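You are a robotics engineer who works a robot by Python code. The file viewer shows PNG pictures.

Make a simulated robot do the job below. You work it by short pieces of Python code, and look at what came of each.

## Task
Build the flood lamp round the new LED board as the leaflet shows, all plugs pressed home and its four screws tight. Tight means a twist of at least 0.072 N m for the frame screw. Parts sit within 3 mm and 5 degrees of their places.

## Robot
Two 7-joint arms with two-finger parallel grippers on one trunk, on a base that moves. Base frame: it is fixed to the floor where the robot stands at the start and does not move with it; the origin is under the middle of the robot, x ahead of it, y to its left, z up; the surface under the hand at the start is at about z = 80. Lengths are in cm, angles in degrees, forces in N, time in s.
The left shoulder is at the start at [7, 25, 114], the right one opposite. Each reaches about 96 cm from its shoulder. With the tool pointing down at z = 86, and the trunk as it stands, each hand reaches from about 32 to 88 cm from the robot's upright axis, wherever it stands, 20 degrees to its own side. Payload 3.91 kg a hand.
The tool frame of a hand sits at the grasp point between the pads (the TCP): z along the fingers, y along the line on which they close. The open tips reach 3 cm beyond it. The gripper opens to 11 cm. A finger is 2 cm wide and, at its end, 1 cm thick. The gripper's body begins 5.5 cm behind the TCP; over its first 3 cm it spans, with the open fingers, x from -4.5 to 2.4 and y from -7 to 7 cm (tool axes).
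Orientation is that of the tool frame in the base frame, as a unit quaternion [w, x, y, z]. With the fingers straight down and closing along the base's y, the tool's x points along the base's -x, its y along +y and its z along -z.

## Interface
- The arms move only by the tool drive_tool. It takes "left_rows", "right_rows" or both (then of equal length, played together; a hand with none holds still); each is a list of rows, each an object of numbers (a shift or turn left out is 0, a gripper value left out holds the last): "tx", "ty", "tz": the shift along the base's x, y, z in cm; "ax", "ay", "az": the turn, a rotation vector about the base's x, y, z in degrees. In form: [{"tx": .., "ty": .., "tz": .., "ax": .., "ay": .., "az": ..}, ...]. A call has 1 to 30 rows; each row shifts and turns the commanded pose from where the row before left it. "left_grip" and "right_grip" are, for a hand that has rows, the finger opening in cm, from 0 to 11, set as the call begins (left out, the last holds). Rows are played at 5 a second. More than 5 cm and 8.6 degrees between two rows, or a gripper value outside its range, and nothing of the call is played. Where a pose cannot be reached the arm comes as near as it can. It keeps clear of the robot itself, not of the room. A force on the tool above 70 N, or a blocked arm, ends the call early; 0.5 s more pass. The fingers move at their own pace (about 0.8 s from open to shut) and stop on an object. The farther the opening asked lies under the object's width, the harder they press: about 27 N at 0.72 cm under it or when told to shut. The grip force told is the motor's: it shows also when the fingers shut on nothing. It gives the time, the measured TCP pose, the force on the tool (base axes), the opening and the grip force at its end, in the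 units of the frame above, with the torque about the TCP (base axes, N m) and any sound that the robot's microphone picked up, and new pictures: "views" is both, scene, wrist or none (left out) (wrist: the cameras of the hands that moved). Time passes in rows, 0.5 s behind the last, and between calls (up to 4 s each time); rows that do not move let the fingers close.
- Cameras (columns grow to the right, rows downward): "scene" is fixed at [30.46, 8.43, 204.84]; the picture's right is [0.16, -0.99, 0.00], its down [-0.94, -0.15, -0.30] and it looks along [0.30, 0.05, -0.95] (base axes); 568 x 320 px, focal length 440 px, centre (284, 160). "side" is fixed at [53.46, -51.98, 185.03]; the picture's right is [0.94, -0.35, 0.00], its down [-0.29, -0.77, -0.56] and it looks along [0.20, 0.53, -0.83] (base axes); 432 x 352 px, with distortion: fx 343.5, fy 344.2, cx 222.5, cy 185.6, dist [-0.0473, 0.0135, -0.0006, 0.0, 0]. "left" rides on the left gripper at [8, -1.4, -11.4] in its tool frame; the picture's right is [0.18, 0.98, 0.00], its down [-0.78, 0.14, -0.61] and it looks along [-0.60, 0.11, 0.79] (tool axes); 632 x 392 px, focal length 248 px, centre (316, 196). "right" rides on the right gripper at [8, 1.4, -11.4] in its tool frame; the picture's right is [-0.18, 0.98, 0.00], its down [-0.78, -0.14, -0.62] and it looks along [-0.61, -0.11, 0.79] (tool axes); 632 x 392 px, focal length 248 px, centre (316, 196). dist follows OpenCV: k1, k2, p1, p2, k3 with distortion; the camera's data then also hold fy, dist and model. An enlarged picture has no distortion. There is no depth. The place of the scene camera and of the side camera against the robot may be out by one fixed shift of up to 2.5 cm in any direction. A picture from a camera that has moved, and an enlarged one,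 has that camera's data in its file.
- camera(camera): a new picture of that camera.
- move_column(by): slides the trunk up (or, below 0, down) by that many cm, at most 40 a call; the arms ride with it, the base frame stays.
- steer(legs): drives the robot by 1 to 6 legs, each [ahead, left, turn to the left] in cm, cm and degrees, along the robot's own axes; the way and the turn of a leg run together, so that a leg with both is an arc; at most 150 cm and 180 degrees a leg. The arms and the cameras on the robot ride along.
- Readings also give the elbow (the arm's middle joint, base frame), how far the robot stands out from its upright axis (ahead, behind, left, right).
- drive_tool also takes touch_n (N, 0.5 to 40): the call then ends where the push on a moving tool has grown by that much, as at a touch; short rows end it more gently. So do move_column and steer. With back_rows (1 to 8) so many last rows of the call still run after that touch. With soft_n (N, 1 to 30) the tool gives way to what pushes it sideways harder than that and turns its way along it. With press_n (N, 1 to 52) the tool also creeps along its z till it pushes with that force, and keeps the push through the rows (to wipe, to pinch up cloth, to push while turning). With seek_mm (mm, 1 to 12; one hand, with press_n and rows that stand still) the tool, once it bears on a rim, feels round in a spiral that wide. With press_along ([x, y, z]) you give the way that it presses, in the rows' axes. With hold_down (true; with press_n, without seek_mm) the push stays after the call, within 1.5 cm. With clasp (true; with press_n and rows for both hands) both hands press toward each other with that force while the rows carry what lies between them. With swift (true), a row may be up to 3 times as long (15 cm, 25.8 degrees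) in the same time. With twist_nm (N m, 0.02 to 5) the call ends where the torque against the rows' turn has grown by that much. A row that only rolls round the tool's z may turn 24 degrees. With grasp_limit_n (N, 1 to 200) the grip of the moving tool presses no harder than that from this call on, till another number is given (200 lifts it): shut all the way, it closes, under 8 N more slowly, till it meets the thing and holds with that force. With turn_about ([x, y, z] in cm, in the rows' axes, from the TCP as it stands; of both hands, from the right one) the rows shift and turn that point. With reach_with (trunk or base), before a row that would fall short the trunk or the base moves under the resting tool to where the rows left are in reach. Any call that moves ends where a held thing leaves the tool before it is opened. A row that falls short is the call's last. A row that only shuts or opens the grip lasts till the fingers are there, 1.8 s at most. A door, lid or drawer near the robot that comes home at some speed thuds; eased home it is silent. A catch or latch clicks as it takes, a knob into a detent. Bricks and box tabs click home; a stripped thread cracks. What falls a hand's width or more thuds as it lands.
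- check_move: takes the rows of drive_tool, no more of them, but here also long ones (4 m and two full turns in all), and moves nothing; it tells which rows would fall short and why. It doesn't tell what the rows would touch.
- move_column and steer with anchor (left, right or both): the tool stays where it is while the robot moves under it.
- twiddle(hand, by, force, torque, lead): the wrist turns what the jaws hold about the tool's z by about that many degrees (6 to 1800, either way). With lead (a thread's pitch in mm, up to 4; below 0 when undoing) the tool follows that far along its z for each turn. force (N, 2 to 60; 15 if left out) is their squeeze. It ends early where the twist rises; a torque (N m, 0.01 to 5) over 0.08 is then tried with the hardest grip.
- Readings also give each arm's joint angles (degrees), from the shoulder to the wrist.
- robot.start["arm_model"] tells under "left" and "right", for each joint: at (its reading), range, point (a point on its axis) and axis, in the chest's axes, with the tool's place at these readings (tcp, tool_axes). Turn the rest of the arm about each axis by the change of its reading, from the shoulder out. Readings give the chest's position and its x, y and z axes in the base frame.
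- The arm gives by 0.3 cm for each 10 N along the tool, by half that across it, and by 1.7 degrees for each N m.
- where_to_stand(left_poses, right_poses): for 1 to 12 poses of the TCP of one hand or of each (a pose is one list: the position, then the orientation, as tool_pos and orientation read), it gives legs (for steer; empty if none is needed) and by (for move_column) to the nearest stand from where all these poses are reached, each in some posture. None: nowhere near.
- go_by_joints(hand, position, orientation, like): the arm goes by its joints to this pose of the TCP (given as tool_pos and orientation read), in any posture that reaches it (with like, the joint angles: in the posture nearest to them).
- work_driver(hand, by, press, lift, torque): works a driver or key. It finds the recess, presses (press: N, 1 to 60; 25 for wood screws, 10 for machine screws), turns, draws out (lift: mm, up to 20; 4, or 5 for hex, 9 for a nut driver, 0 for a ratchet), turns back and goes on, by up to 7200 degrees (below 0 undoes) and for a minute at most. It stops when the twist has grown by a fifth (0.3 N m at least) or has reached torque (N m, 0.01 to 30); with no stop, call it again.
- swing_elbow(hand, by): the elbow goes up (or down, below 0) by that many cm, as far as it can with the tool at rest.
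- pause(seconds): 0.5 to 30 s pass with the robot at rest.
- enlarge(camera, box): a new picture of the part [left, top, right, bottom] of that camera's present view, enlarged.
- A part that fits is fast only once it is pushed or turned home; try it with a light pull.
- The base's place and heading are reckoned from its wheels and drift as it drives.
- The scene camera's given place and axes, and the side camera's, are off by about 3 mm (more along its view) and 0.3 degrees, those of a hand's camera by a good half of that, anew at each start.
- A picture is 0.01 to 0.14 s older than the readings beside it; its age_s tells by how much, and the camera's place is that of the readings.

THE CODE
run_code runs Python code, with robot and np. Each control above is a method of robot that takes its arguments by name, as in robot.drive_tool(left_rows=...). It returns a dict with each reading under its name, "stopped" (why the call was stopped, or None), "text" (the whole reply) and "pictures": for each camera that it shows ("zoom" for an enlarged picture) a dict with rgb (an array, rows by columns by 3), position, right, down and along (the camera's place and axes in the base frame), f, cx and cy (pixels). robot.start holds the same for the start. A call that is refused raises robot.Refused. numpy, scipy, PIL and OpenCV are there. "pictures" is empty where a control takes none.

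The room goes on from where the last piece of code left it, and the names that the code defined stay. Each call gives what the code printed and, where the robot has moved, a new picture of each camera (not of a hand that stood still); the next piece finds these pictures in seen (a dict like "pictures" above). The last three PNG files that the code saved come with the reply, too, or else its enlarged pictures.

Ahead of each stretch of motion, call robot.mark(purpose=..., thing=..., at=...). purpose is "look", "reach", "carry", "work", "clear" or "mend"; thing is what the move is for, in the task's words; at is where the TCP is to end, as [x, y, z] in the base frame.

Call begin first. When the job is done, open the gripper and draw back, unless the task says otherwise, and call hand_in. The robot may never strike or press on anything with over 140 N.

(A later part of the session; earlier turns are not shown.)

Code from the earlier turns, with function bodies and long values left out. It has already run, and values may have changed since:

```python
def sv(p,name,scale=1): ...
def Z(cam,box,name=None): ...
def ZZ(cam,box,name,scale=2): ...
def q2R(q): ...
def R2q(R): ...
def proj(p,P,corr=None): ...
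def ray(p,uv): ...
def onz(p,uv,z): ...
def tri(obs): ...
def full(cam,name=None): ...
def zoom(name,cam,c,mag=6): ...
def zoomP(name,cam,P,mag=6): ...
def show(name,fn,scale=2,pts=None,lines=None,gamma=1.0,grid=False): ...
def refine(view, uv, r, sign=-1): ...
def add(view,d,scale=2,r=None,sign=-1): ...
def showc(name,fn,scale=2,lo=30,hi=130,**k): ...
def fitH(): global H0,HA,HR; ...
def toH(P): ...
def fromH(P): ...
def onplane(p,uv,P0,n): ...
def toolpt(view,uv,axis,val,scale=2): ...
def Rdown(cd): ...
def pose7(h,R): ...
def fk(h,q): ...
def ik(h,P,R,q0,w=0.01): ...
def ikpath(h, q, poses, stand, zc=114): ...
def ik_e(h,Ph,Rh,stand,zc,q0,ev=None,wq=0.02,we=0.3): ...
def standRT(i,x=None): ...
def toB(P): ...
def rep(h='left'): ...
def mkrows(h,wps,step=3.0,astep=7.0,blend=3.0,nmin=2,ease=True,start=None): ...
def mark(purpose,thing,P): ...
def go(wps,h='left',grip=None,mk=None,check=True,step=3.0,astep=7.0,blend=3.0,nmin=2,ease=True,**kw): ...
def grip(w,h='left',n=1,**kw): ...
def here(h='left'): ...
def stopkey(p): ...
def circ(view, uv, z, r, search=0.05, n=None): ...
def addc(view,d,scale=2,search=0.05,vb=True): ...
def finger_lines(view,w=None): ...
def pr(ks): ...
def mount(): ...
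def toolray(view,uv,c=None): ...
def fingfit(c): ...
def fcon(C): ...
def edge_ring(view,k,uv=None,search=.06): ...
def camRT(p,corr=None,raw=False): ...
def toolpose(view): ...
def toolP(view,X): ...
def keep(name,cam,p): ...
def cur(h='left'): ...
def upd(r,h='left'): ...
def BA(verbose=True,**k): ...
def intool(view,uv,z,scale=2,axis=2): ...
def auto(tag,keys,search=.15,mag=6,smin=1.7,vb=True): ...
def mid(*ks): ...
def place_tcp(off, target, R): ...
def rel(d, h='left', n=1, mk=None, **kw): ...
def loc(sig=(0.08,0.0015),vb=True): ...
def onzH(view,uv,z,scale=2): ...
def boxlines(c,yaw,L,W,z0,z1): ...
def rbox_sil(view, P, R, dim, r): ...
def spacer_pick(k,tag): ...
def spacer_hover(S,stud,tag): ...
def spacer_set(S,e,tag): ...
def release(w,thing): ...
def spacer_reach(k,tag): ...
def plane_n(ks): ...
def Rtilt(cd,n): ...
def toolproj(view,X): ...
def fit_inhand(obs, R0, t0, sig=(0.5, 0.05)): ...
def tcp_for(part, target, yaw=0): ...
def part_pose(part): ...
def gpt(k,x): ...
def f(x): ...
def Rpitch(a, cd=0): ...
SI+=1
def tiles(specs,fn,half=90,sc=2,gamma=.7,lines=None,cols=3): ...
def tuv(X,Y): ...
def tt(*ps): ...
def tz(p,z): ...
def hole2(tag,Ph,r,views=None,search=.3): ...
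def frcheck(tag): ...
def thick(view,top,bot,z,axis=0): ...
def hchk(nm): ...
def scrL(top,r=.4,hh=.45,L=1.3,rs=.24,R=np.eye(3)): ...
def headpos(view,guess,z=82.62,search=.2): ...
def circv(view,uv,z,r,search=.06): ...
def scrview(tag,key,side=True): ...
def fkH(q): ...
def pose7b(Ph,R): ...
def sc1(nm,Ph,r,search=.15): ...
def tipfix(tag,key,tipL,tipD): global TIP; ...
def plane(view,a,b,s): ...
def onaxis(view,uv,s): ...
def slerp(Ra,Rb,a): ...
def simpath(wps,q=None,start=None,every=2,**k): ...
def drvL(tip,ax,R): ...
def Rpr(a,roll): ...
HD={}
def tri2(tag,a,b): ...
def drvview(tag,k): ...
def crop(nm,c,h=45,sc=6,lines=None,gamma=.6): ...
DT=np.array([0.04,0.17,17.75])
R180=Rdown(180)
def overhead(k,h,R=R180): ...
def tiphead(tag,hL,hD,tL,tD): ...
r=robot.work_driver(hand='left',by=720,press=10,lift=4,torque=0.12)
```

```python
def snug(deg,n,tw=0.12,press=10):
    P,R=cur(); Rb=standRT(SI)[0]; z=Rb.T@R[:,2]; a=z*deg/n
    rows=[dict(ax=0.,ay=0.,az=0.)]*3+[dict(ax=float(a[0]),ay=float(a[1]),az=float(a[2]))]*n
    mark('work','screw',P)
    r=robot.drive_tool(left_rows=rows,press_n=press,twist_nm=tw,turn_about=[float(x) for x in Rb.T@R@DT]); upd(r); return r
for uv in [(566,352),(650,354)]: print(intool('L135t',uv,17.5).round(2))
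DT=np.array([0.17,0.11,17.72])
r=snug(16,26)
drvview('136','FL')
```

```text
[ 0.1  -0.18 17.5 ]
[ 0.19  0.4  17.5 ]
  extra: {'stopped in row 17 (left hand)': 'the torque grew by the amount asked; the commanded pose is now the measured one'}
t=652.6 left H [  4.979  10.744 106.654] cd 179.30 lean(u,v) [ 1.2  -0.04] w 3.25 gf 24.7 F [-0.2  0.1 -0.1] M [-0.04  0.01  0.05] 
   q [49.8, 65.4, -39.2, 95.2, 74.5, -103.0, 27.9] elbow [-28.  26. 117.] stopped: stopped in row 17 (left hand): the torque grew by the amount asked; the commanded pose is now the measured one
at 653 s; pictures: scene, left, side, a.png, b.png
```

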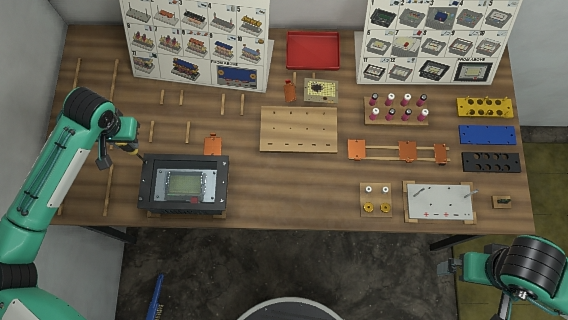

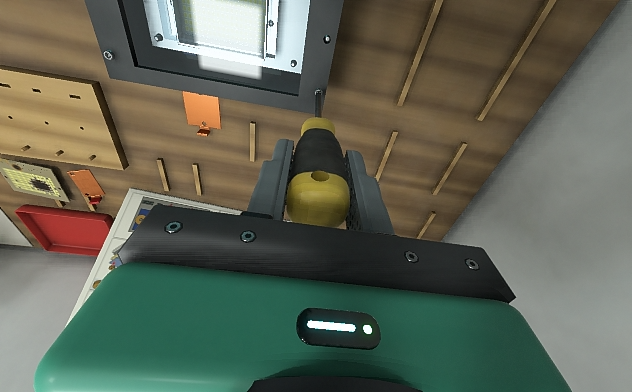

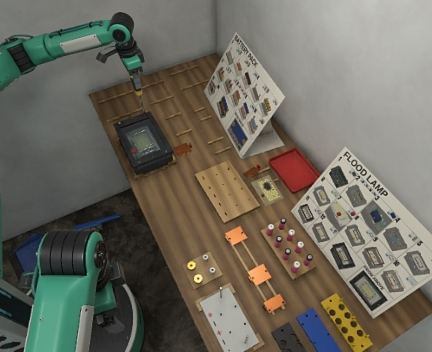

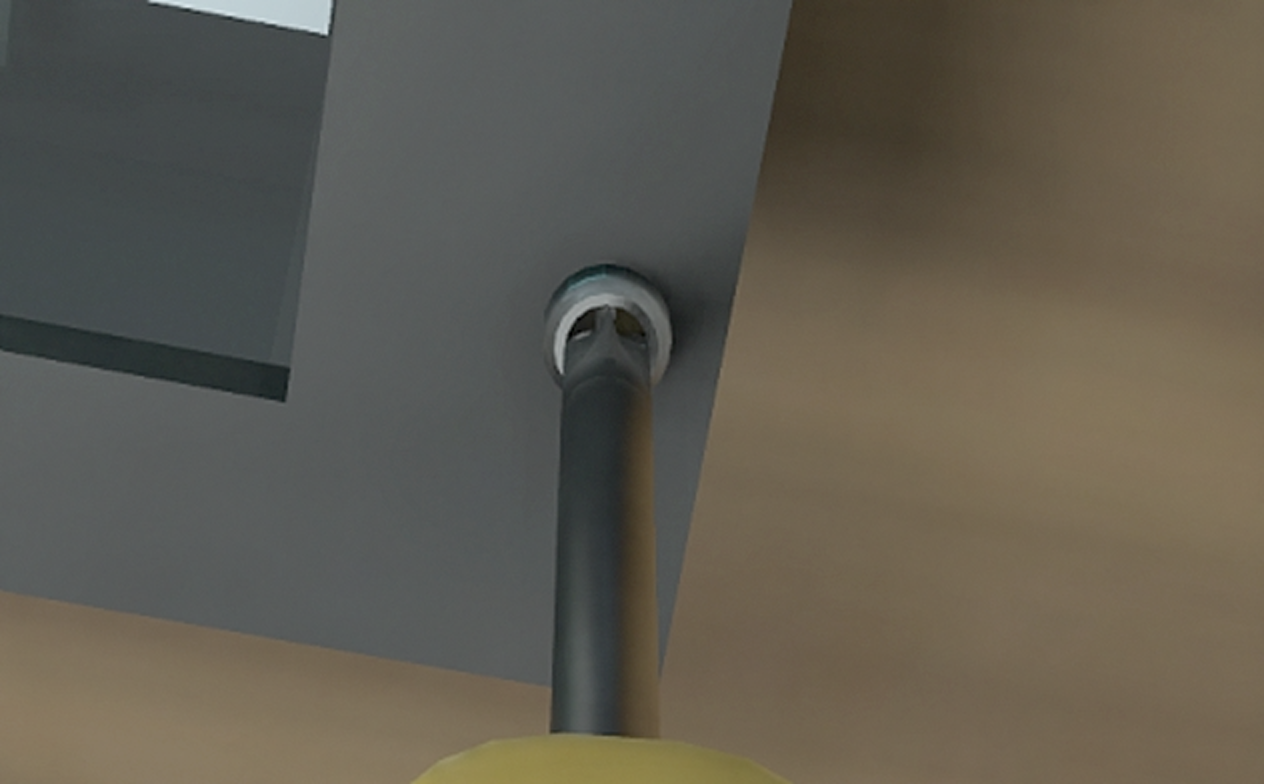

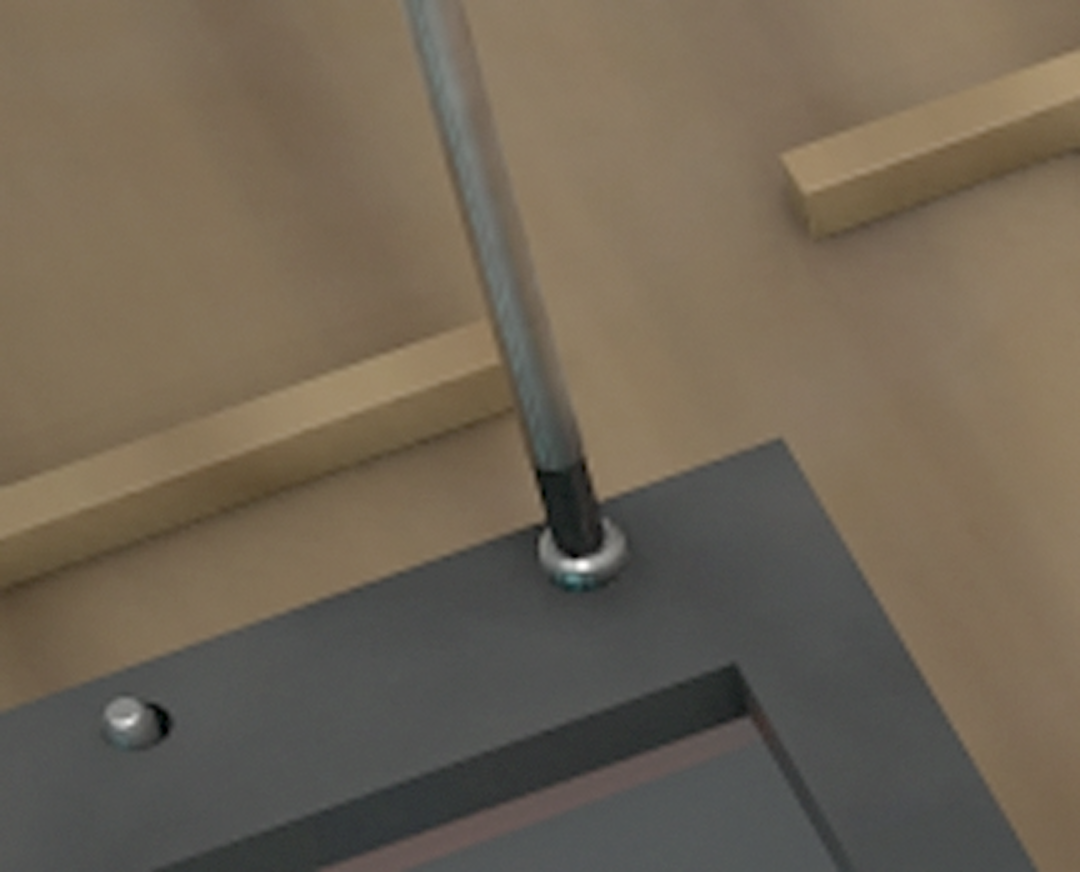

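```python
HD['FL'][2]=89.2
P=here(); mark('clear','screw',fromH(P+[0,0,2]))
r=go([(P+[0,0,1.2],None),(P+[0,0,2.8],R180),(overhead('NL',2.2)+[0,-.15,0],R180),(overhead('NL',0.6)+[0,-.15,0],R180)],mk=('reach','screw'),step=1.8,blend=[.4,1.0,1.0,1])
drvview('137','NL')
```

```text
t=655.1 left H [ -4.968  10.727 107.715] cd 179.72 lean(u,v) [ 0.04 -0.1 ] w 3.25 gf 25.0 F [-0.3 -0.8 -1.5] M [ 0.01 -0.   -0.01] 
   q [39.5, 80.5, -35.5, 112.7, 84.9, -96.7, 35.9] elbow [-36.  31. 123.] stopped: None
at 655 s; pictures: scene, left, side, a.png, b.png
```

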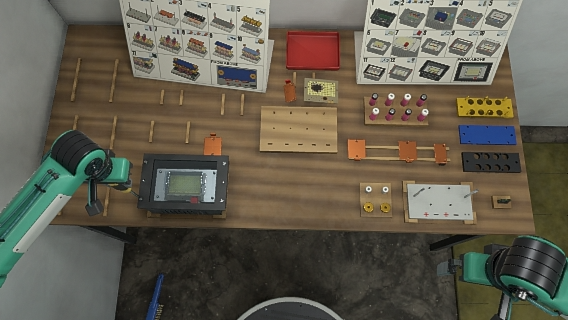

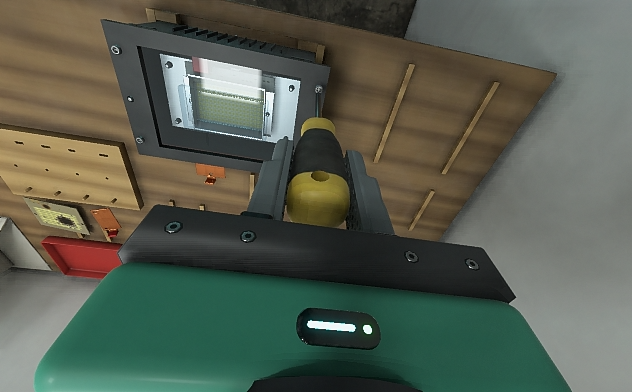

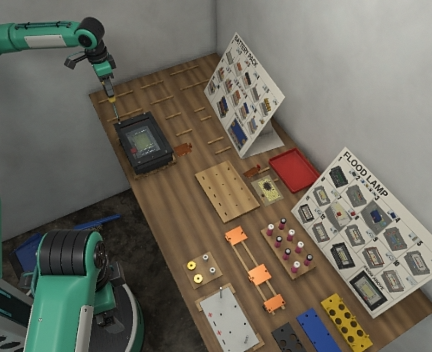

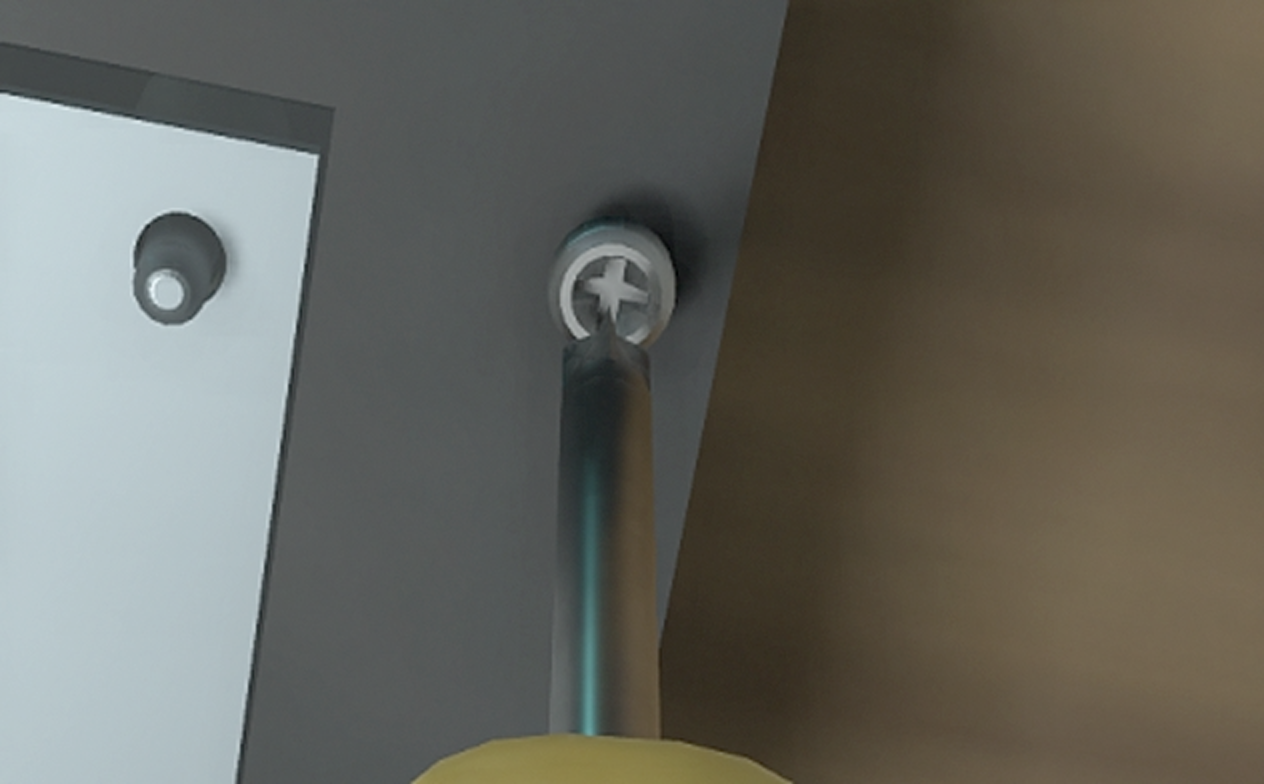

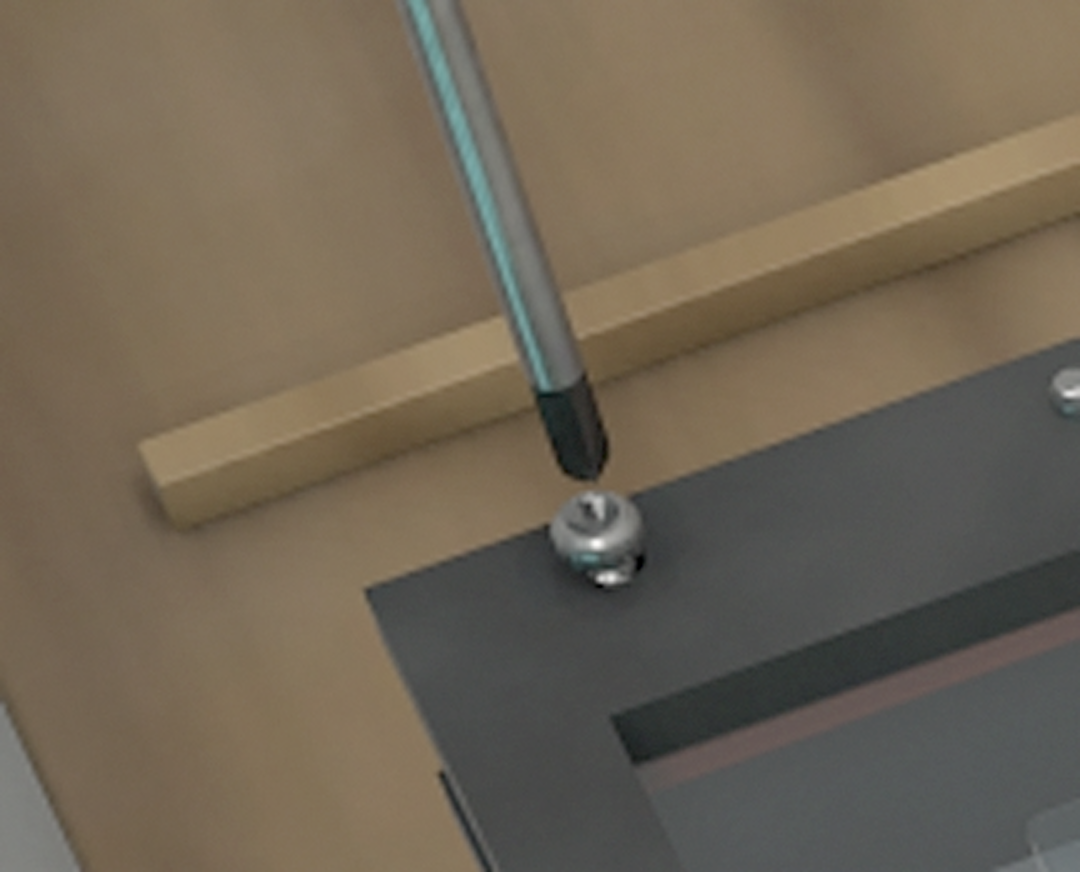

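```python
print(tiphead('137',(611,296),(594,514),(607,345),(586,475)))
print(cur()); rep()
```

```text
head [-5.2  10.81 89.49] [0.08 0.08] tip tool [ 0.14  0.1  17.64] [0.02 0.02] tip-head [ 0.11 -0.01  0.58]
[ 0.111 -0.008  0.576]
(array([ 49.993,  49.789, 107.715]), array([[-0.991, -0.132,  0.001],
       [-0.132,  0.991, -0.002],
       [-0.001, -0.002, -1.   ]]))
t=655.1 left H [ -4.968  10.727 107.715] cd 179.72 lean(u,v) [ 0.04 -0.1 ] w 3.25 gf 25.0 F [-0.3 -0.8 -1.5] M [ 0.01 -0.   -0.01] 
   q [39.5, 80.5, -35.5, 112.7, 84.9, -96.7, 35.9] elbow [-36.  31. 123.] stopped: None
at 655 s; pictures: none, as the robot has not moved
```

```python
mark('work','screw',cur()[0]+[0,0,-1]); r=robot.work_driver(hand='left',by=1800,press=10,lift=4,torque=0.12); upd(r); print(r['text']); drvview('138','NL')
```

```text
extra: {'turned': 483.0}
t=709.5 left H [ -5.287  10.798 107.328] cd 12.28 lean(u,v) [-0.31 -0.01] w 3.21 gf 24.6 F [ 0.7 -0.5 -1.5] M [-0.01  0.   -0.03] 
   q [34.7, 80.2, -31.2, 113.1, 84.1, -96.7, -131.7] elbow [-37.  31. 122.] stopped: None
clock: 709.5
left_tool_pos: [49.84, 49.72, 107.32]
left_orientation: [0.0, 0.985, 0.174, -0.003]
left_wrist_force: [0.8, -0.4, -1.5]
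left_moment: [-0.01, 0.0, -0.03]
left_grip_width: 3.21
left_grasp_force: 24.6
left_joint angles: [34.7, 80.2, -31.2, 113.1, 84.1, -96.7, -131.7]
left_elbow: [15.97, 65.25, 122.21]
right_tool_pos: [40.4, -27.28, 120.16]
right_orientation: [-0.001, 0.001, 1.0, -0.001]
right_wrist_force: [0.4, 0.5, 0.2]
right_moment: [0.04, 0.01, 0.0]
right_grip_width: 10.99
right_grasp_force: 0.0
right_joint angles: [102.9, 69.1, -81.3, 136.5, -71.6, 100.7, -110.5]
right_elbow: [25.47, -60.35, 131.61]
trunk travel left (down, up): [-71.2, 22.8]
robot x, y, heading: [3.08, 1.02, -0.1]
stands out: [56.3, 29.0, 72.0, 68.6]
chest position: [3.43, 1.3, 127.76]
chest axes: [[1.0, -0.0023, -0.0026], [0.0023, 1.0, -0.0005], [0.0026, 0.0005, 1.0]]
turned: 483.0
at 710 s; pictures: scene, left, side, a.png, b.png
```

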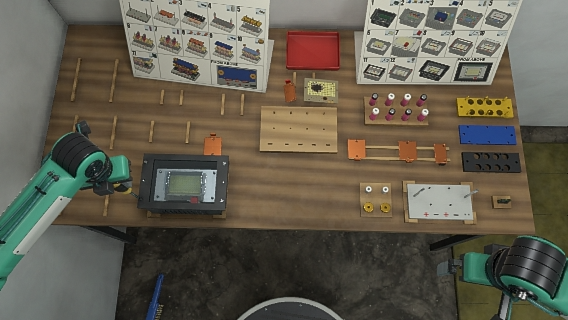

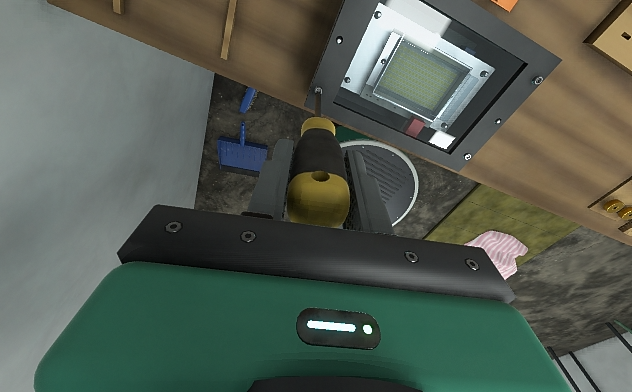

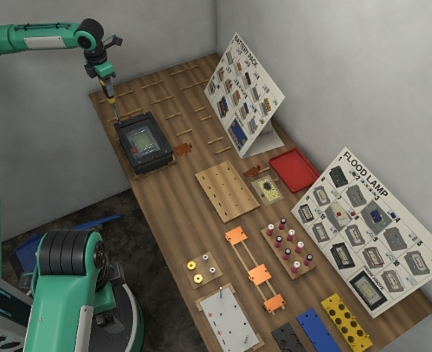

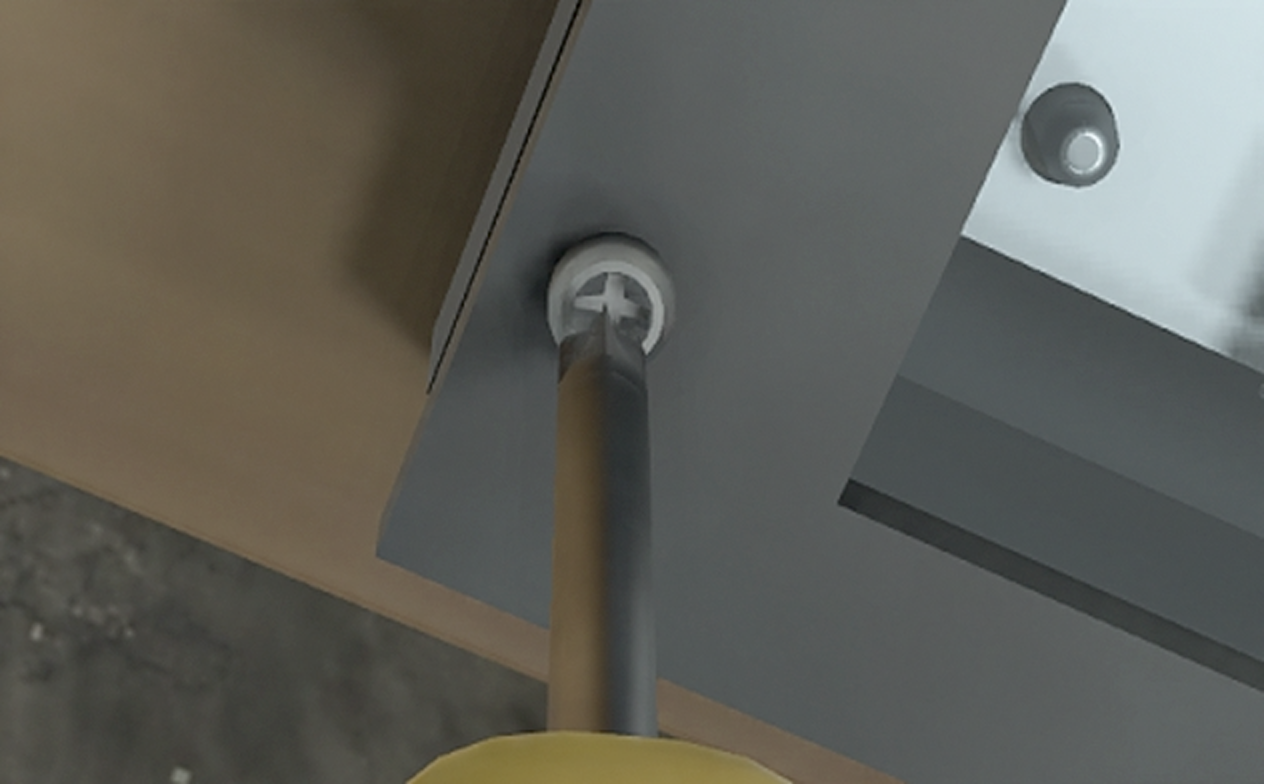

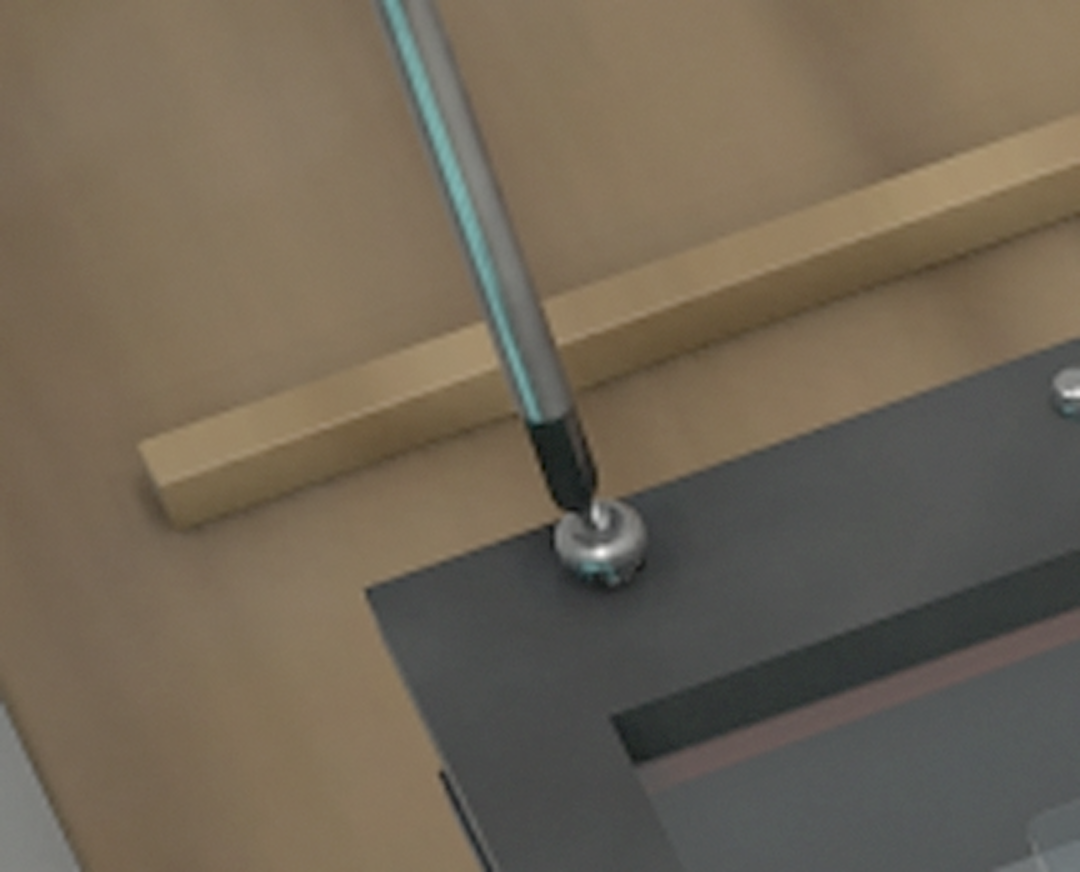

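```python
r=robot.work_driver(hand='left',by=1800,press=10,lift=4,torque=0.12); upd(r); print(r['stopped'],r.get('turned')); drvview('139','NL')
```

```text
extra: {'turned': 913.0}
t=758.1 left H [ -5.275  10.844 107.232] cd 31.75 lean(u,v) [-0.5  -0.03] w 3.14 gf 26.3 F [-0.2 -0.4 -1.4] M [ 0.01 -0.01 -0.01] 
   q [31.7, 78.8, -27.4, 112.8, 83.2, -98.2, -112.5] elbow [-36.  31. 121.] stopped: None
None 913.0
at 758 s; pictures: scene, left, side, a.png, b.png
```

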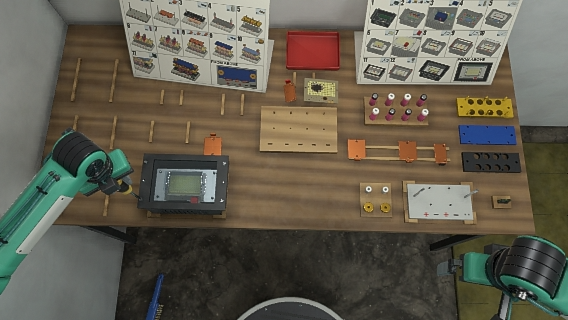

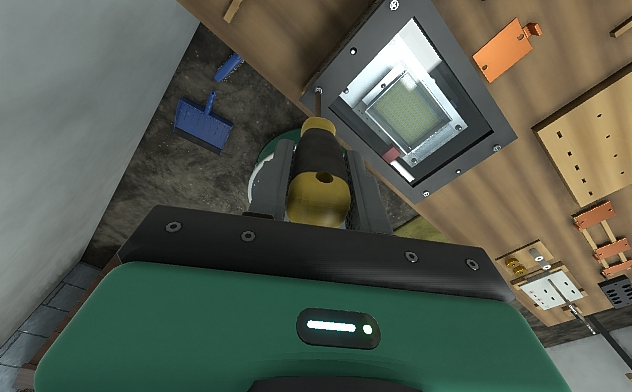

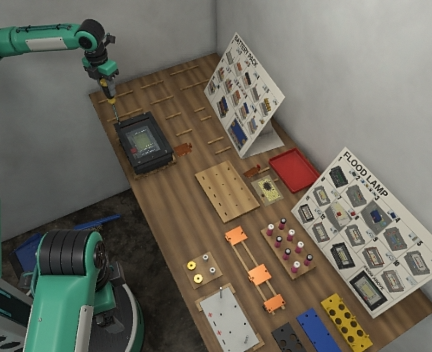

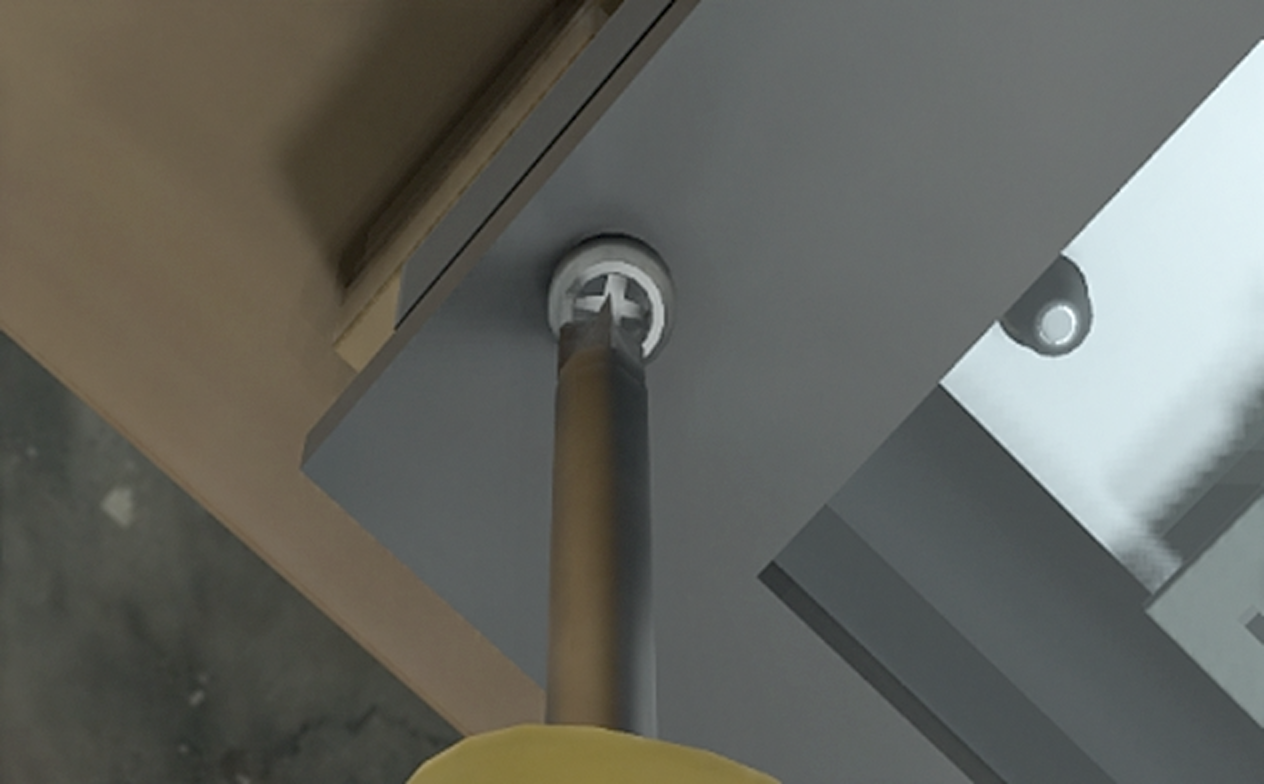

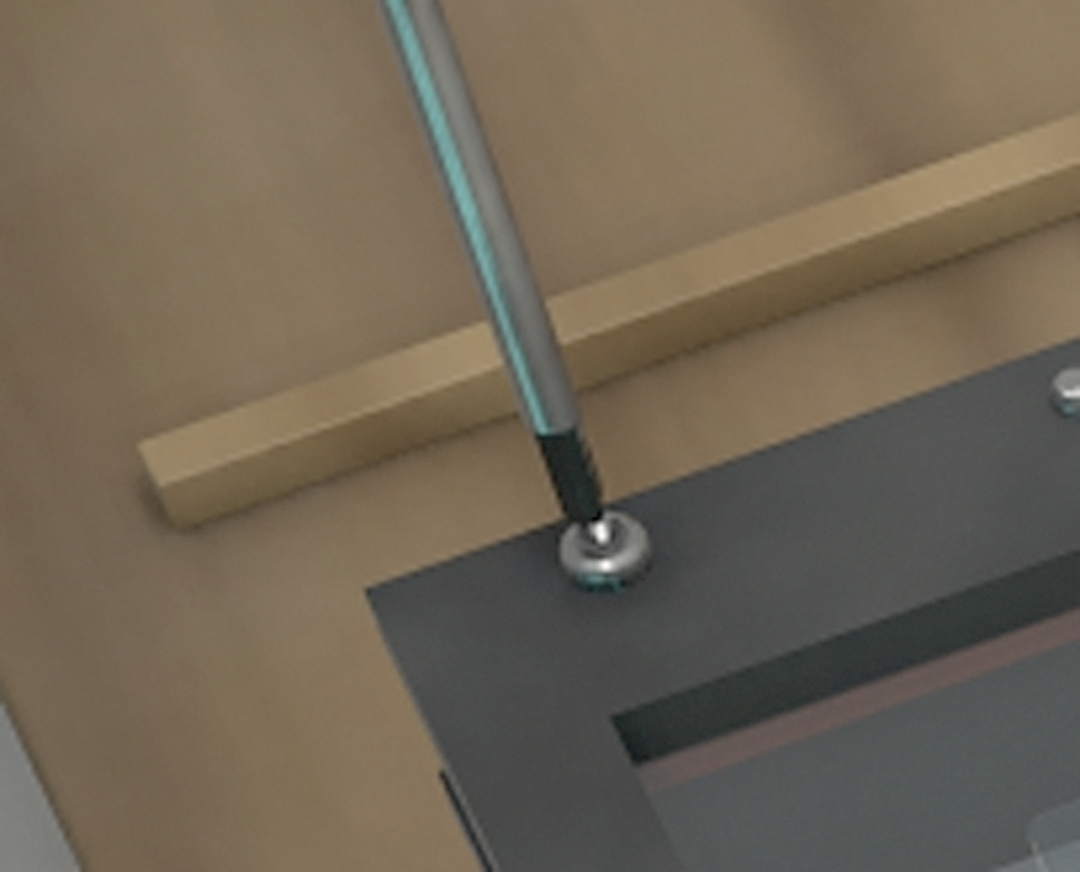

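```python
r=robot.work_driver(hand='left',by=1800,press=10,lift=4,torque=0.12); upd(r); print(r['stopped'],r.get('turned')); drvview('140','NL')
```

```text
extra: {'turned': 30.0}
t=764.3 left H [ -5.148  10.753 106.772] cd 174.03 lean(u,v) [ 0.62 -0.23] w 3.16 gf 26.7 F [-0.7 -0.6 -0.2] M [ 0.   -0.04  0.02] 
   q [27.4, 78.3, -23.3, 113.3, 82.0, -97.7, 29.7] elbow [-37.  31. 121.] stopped: the twist has grown
the twist has grown 30.0
at 764 s; pictures: scene, left, side, a.png, b.png
```

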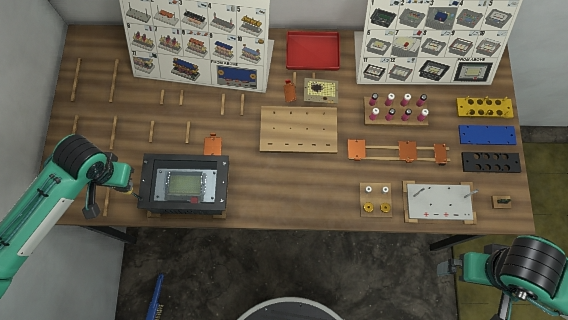

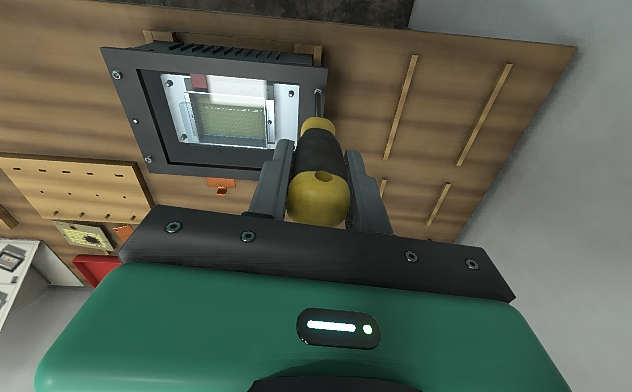

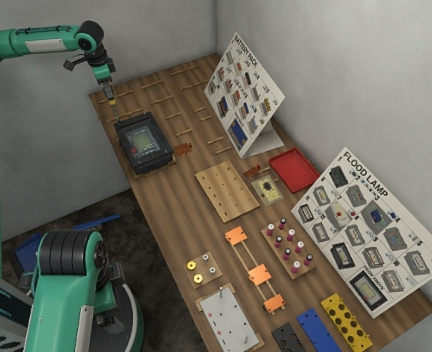

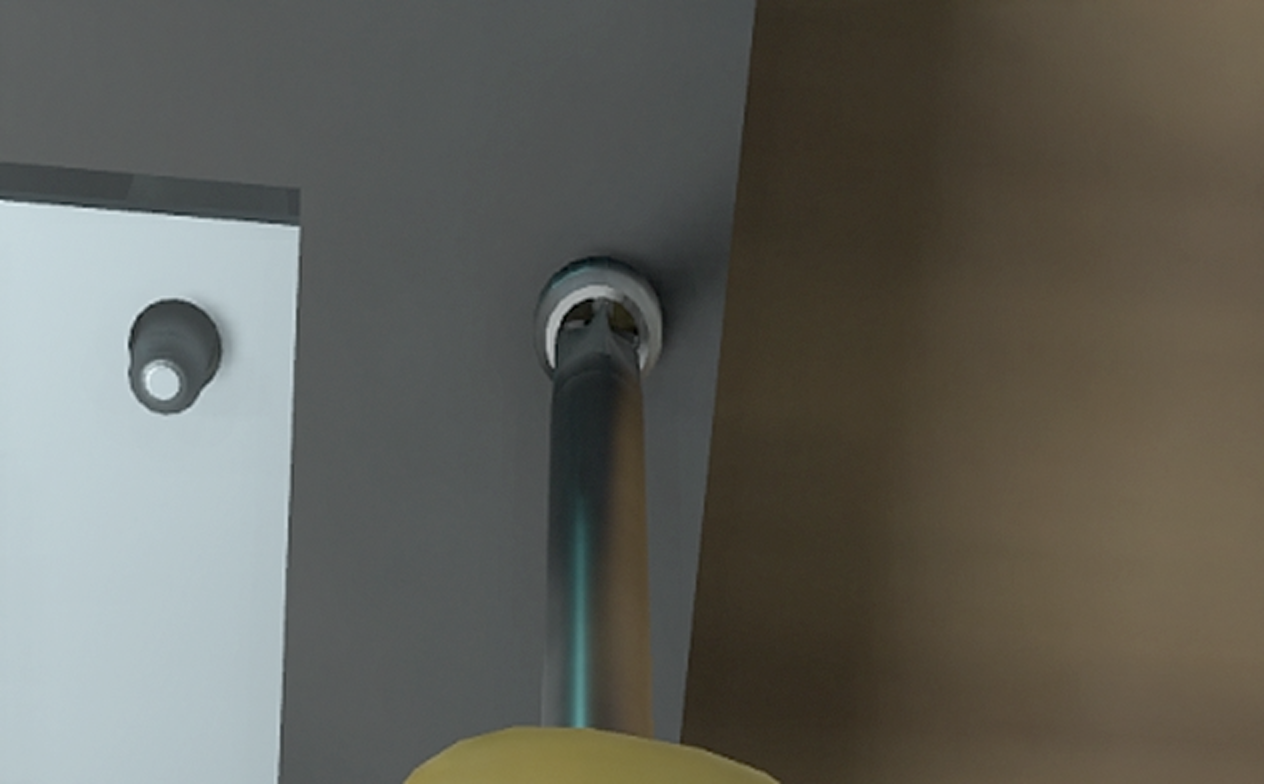

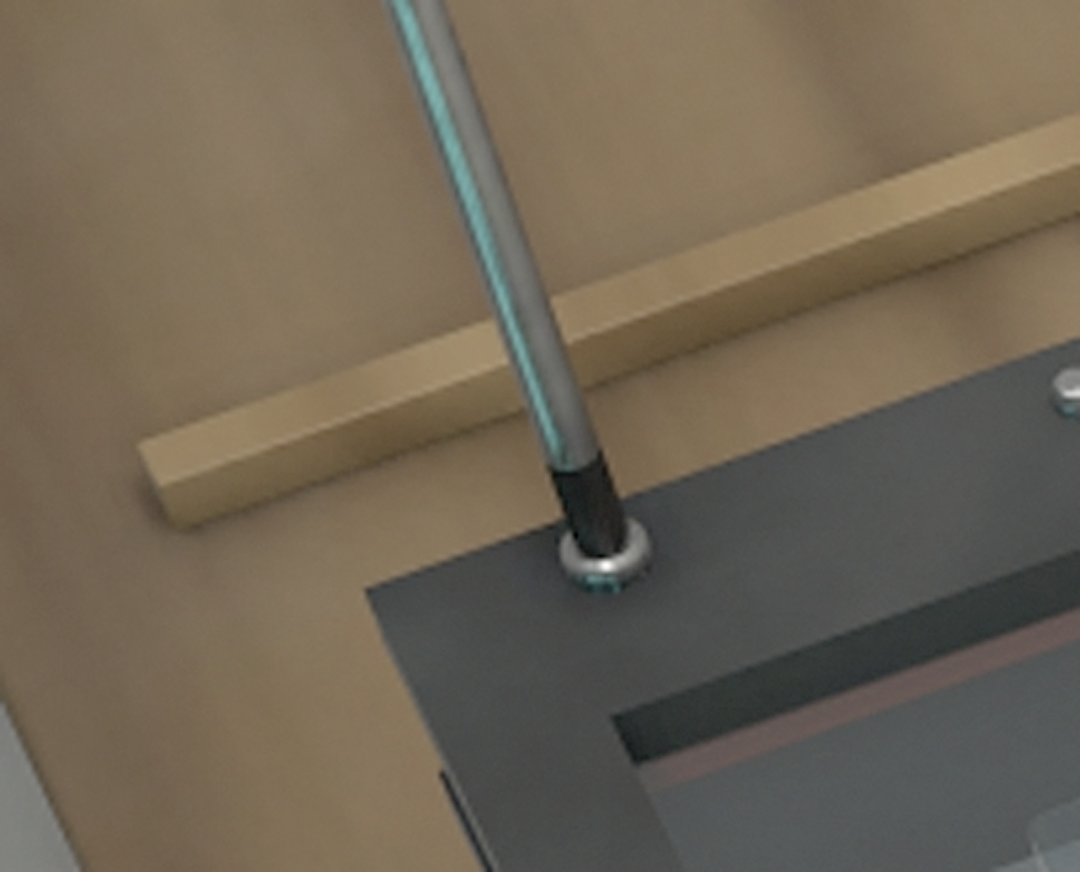

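```python
r=snug(16,26); print(r['stopped']); print(r['text'][:400]); drvview('141','NL')
```

```text
extra: {'stopped in row 14 (left hand)': 'the torque grew by the amount asked; the commanded pose is now the measured one'}
t=768.0 left H [ -5.097  10.732 106.703] cd 168.30 lean(u,v) [ 0.49 -0.05] w 3.16 gf 26.4 F [-0.3 -0.5 -0.8] M [ 0.02 -0.    0.08] 
   q [27.8, 78.1, -23.6, 113.2, 81.8, -98.0, 24.0] elbow [-36.  31. 121.] stopped: stopped in row 14 (left hand): the torque grew by the amount asked; the commanded pose is now the measured one
stopped in row 14 (left hand): the torque grew by the amount asked; the commanded pose is now the measured one
clock: 768.0
left_tool_pos: [49.93, 49.69, 106.77]
left_orientation: [0.004, 0.034, 0.999, 0.0]
left_wrist_force: [-0.2, -0.5, -0.8]
left_moment: [0.02, 0.0, 0.08]
left_grip_width: 3.16
left_grasp_force: 26.4
left_joint angles: [27.8, 78.1, -23.6, 113.2, 81.8, -98.0, 24.0]
left_elbow: [16.07, 65.16, 120.78]
right_tool_pos: [40.4, -27.28, 120.16]
right_orientation: [-0.001, 0.001, 1.0, -0.001]
righ
at 768 s; pictures: scene, left, side, a.png, b.png
```

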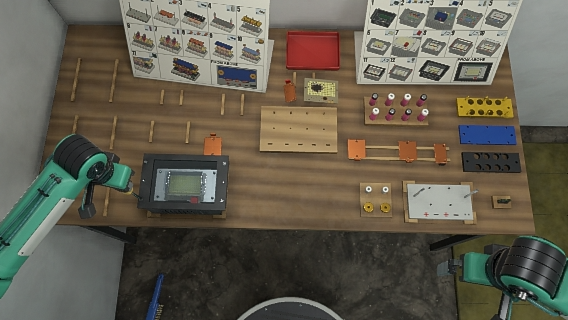

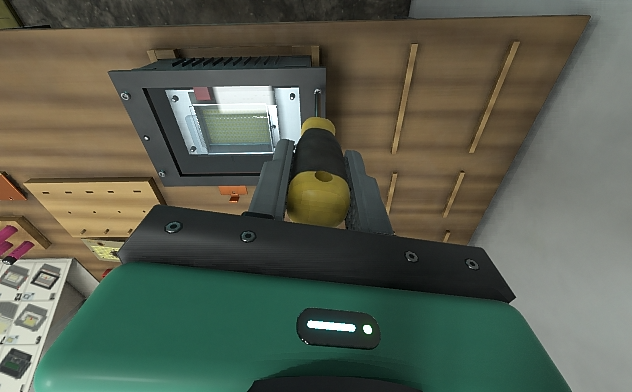

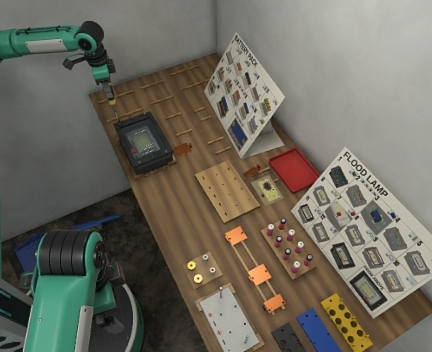

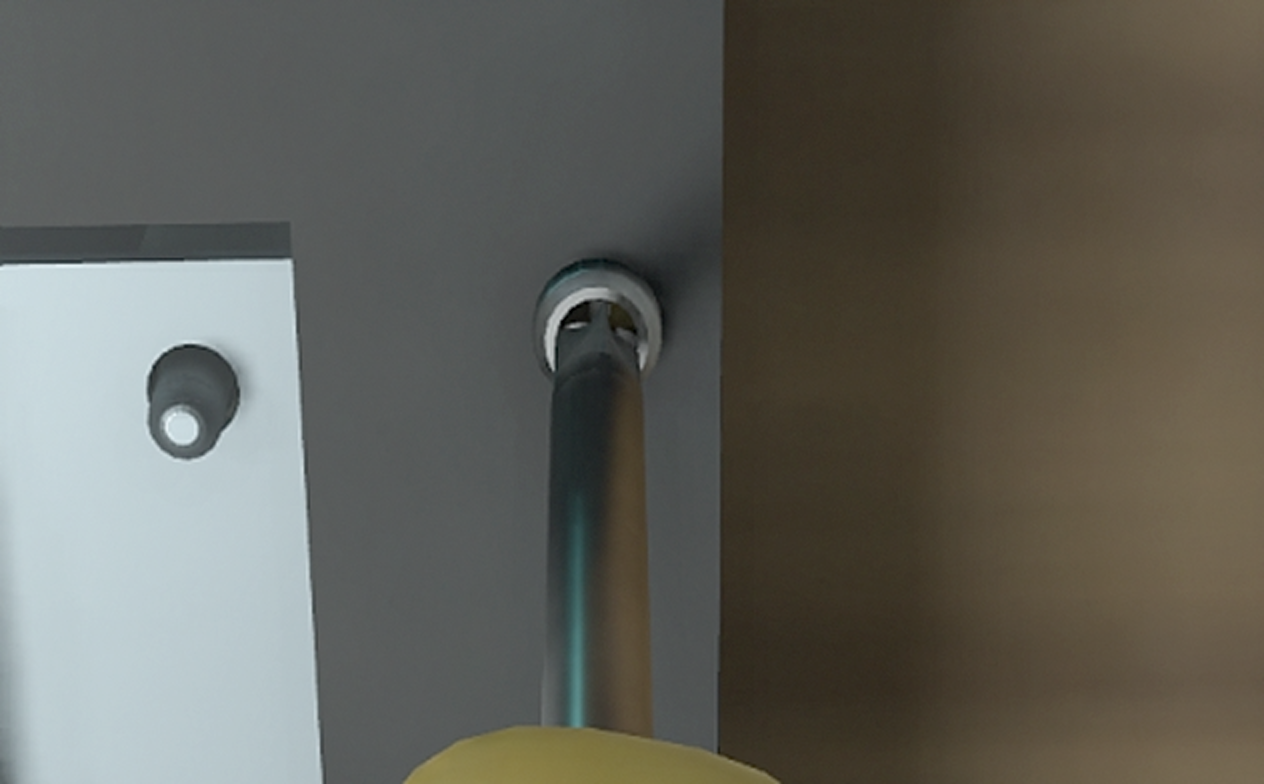

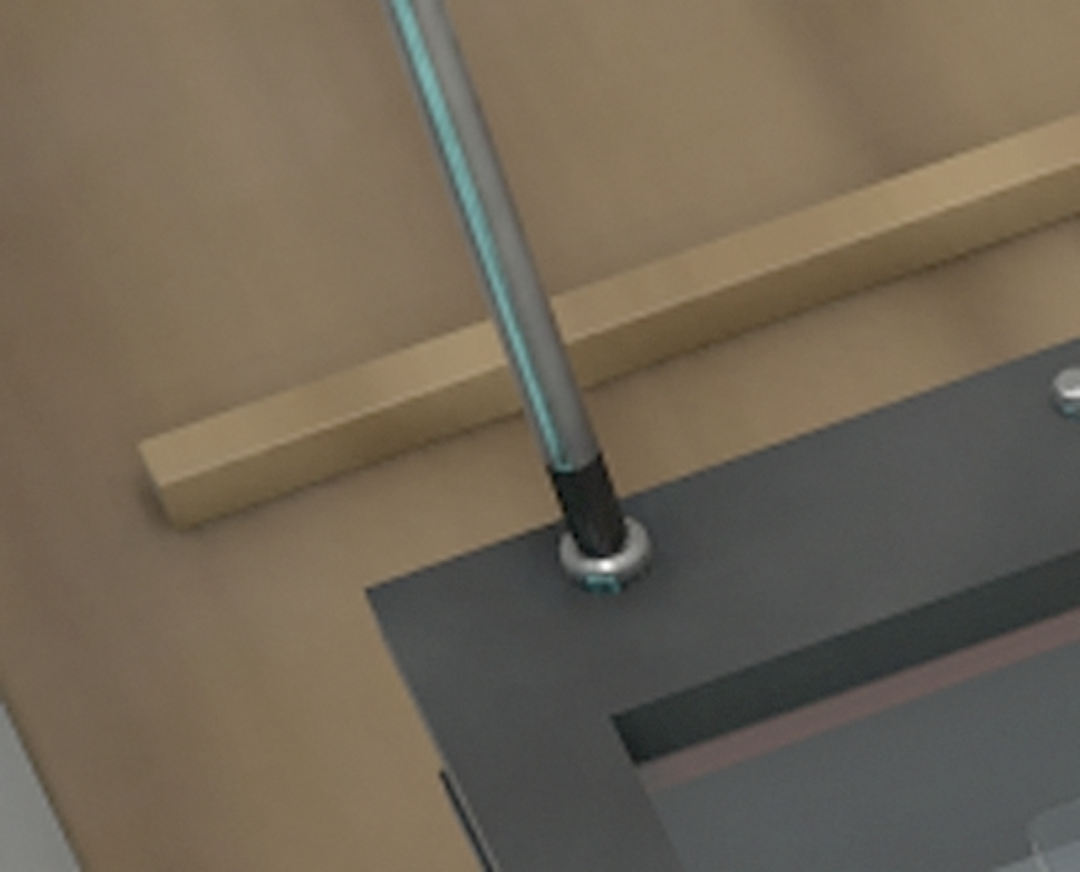

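```python
P,R=cur(); Ph=toH(P)
wps=[(Ph+[0,0,1.2],R),(Ph+[0,0,3.2],R),(overhead('FR',2.8),R180),(overhead('FR',0.65),R180)]
r=go(wps,mk=('reach','screw'),step=2.2,blend=1.2)
drvview('142','FR')
```

```text
t=772.2 left H [  5.183 -11.025 107.718] cd 179.78 lean(u,v) [0.28 0.06] w 3.16 gf 26.7 F [-0.3  0.8 -0.7] M [-0.02 -0.04 -0.02] 
   q [69.5, 48.5, -63.6, 100.3, 78.0, -102.4, 54.9] elbow [-18.  18. 119.] stopped: None
at 772 s; pictures: scene, left, side, a.png, b.png
```

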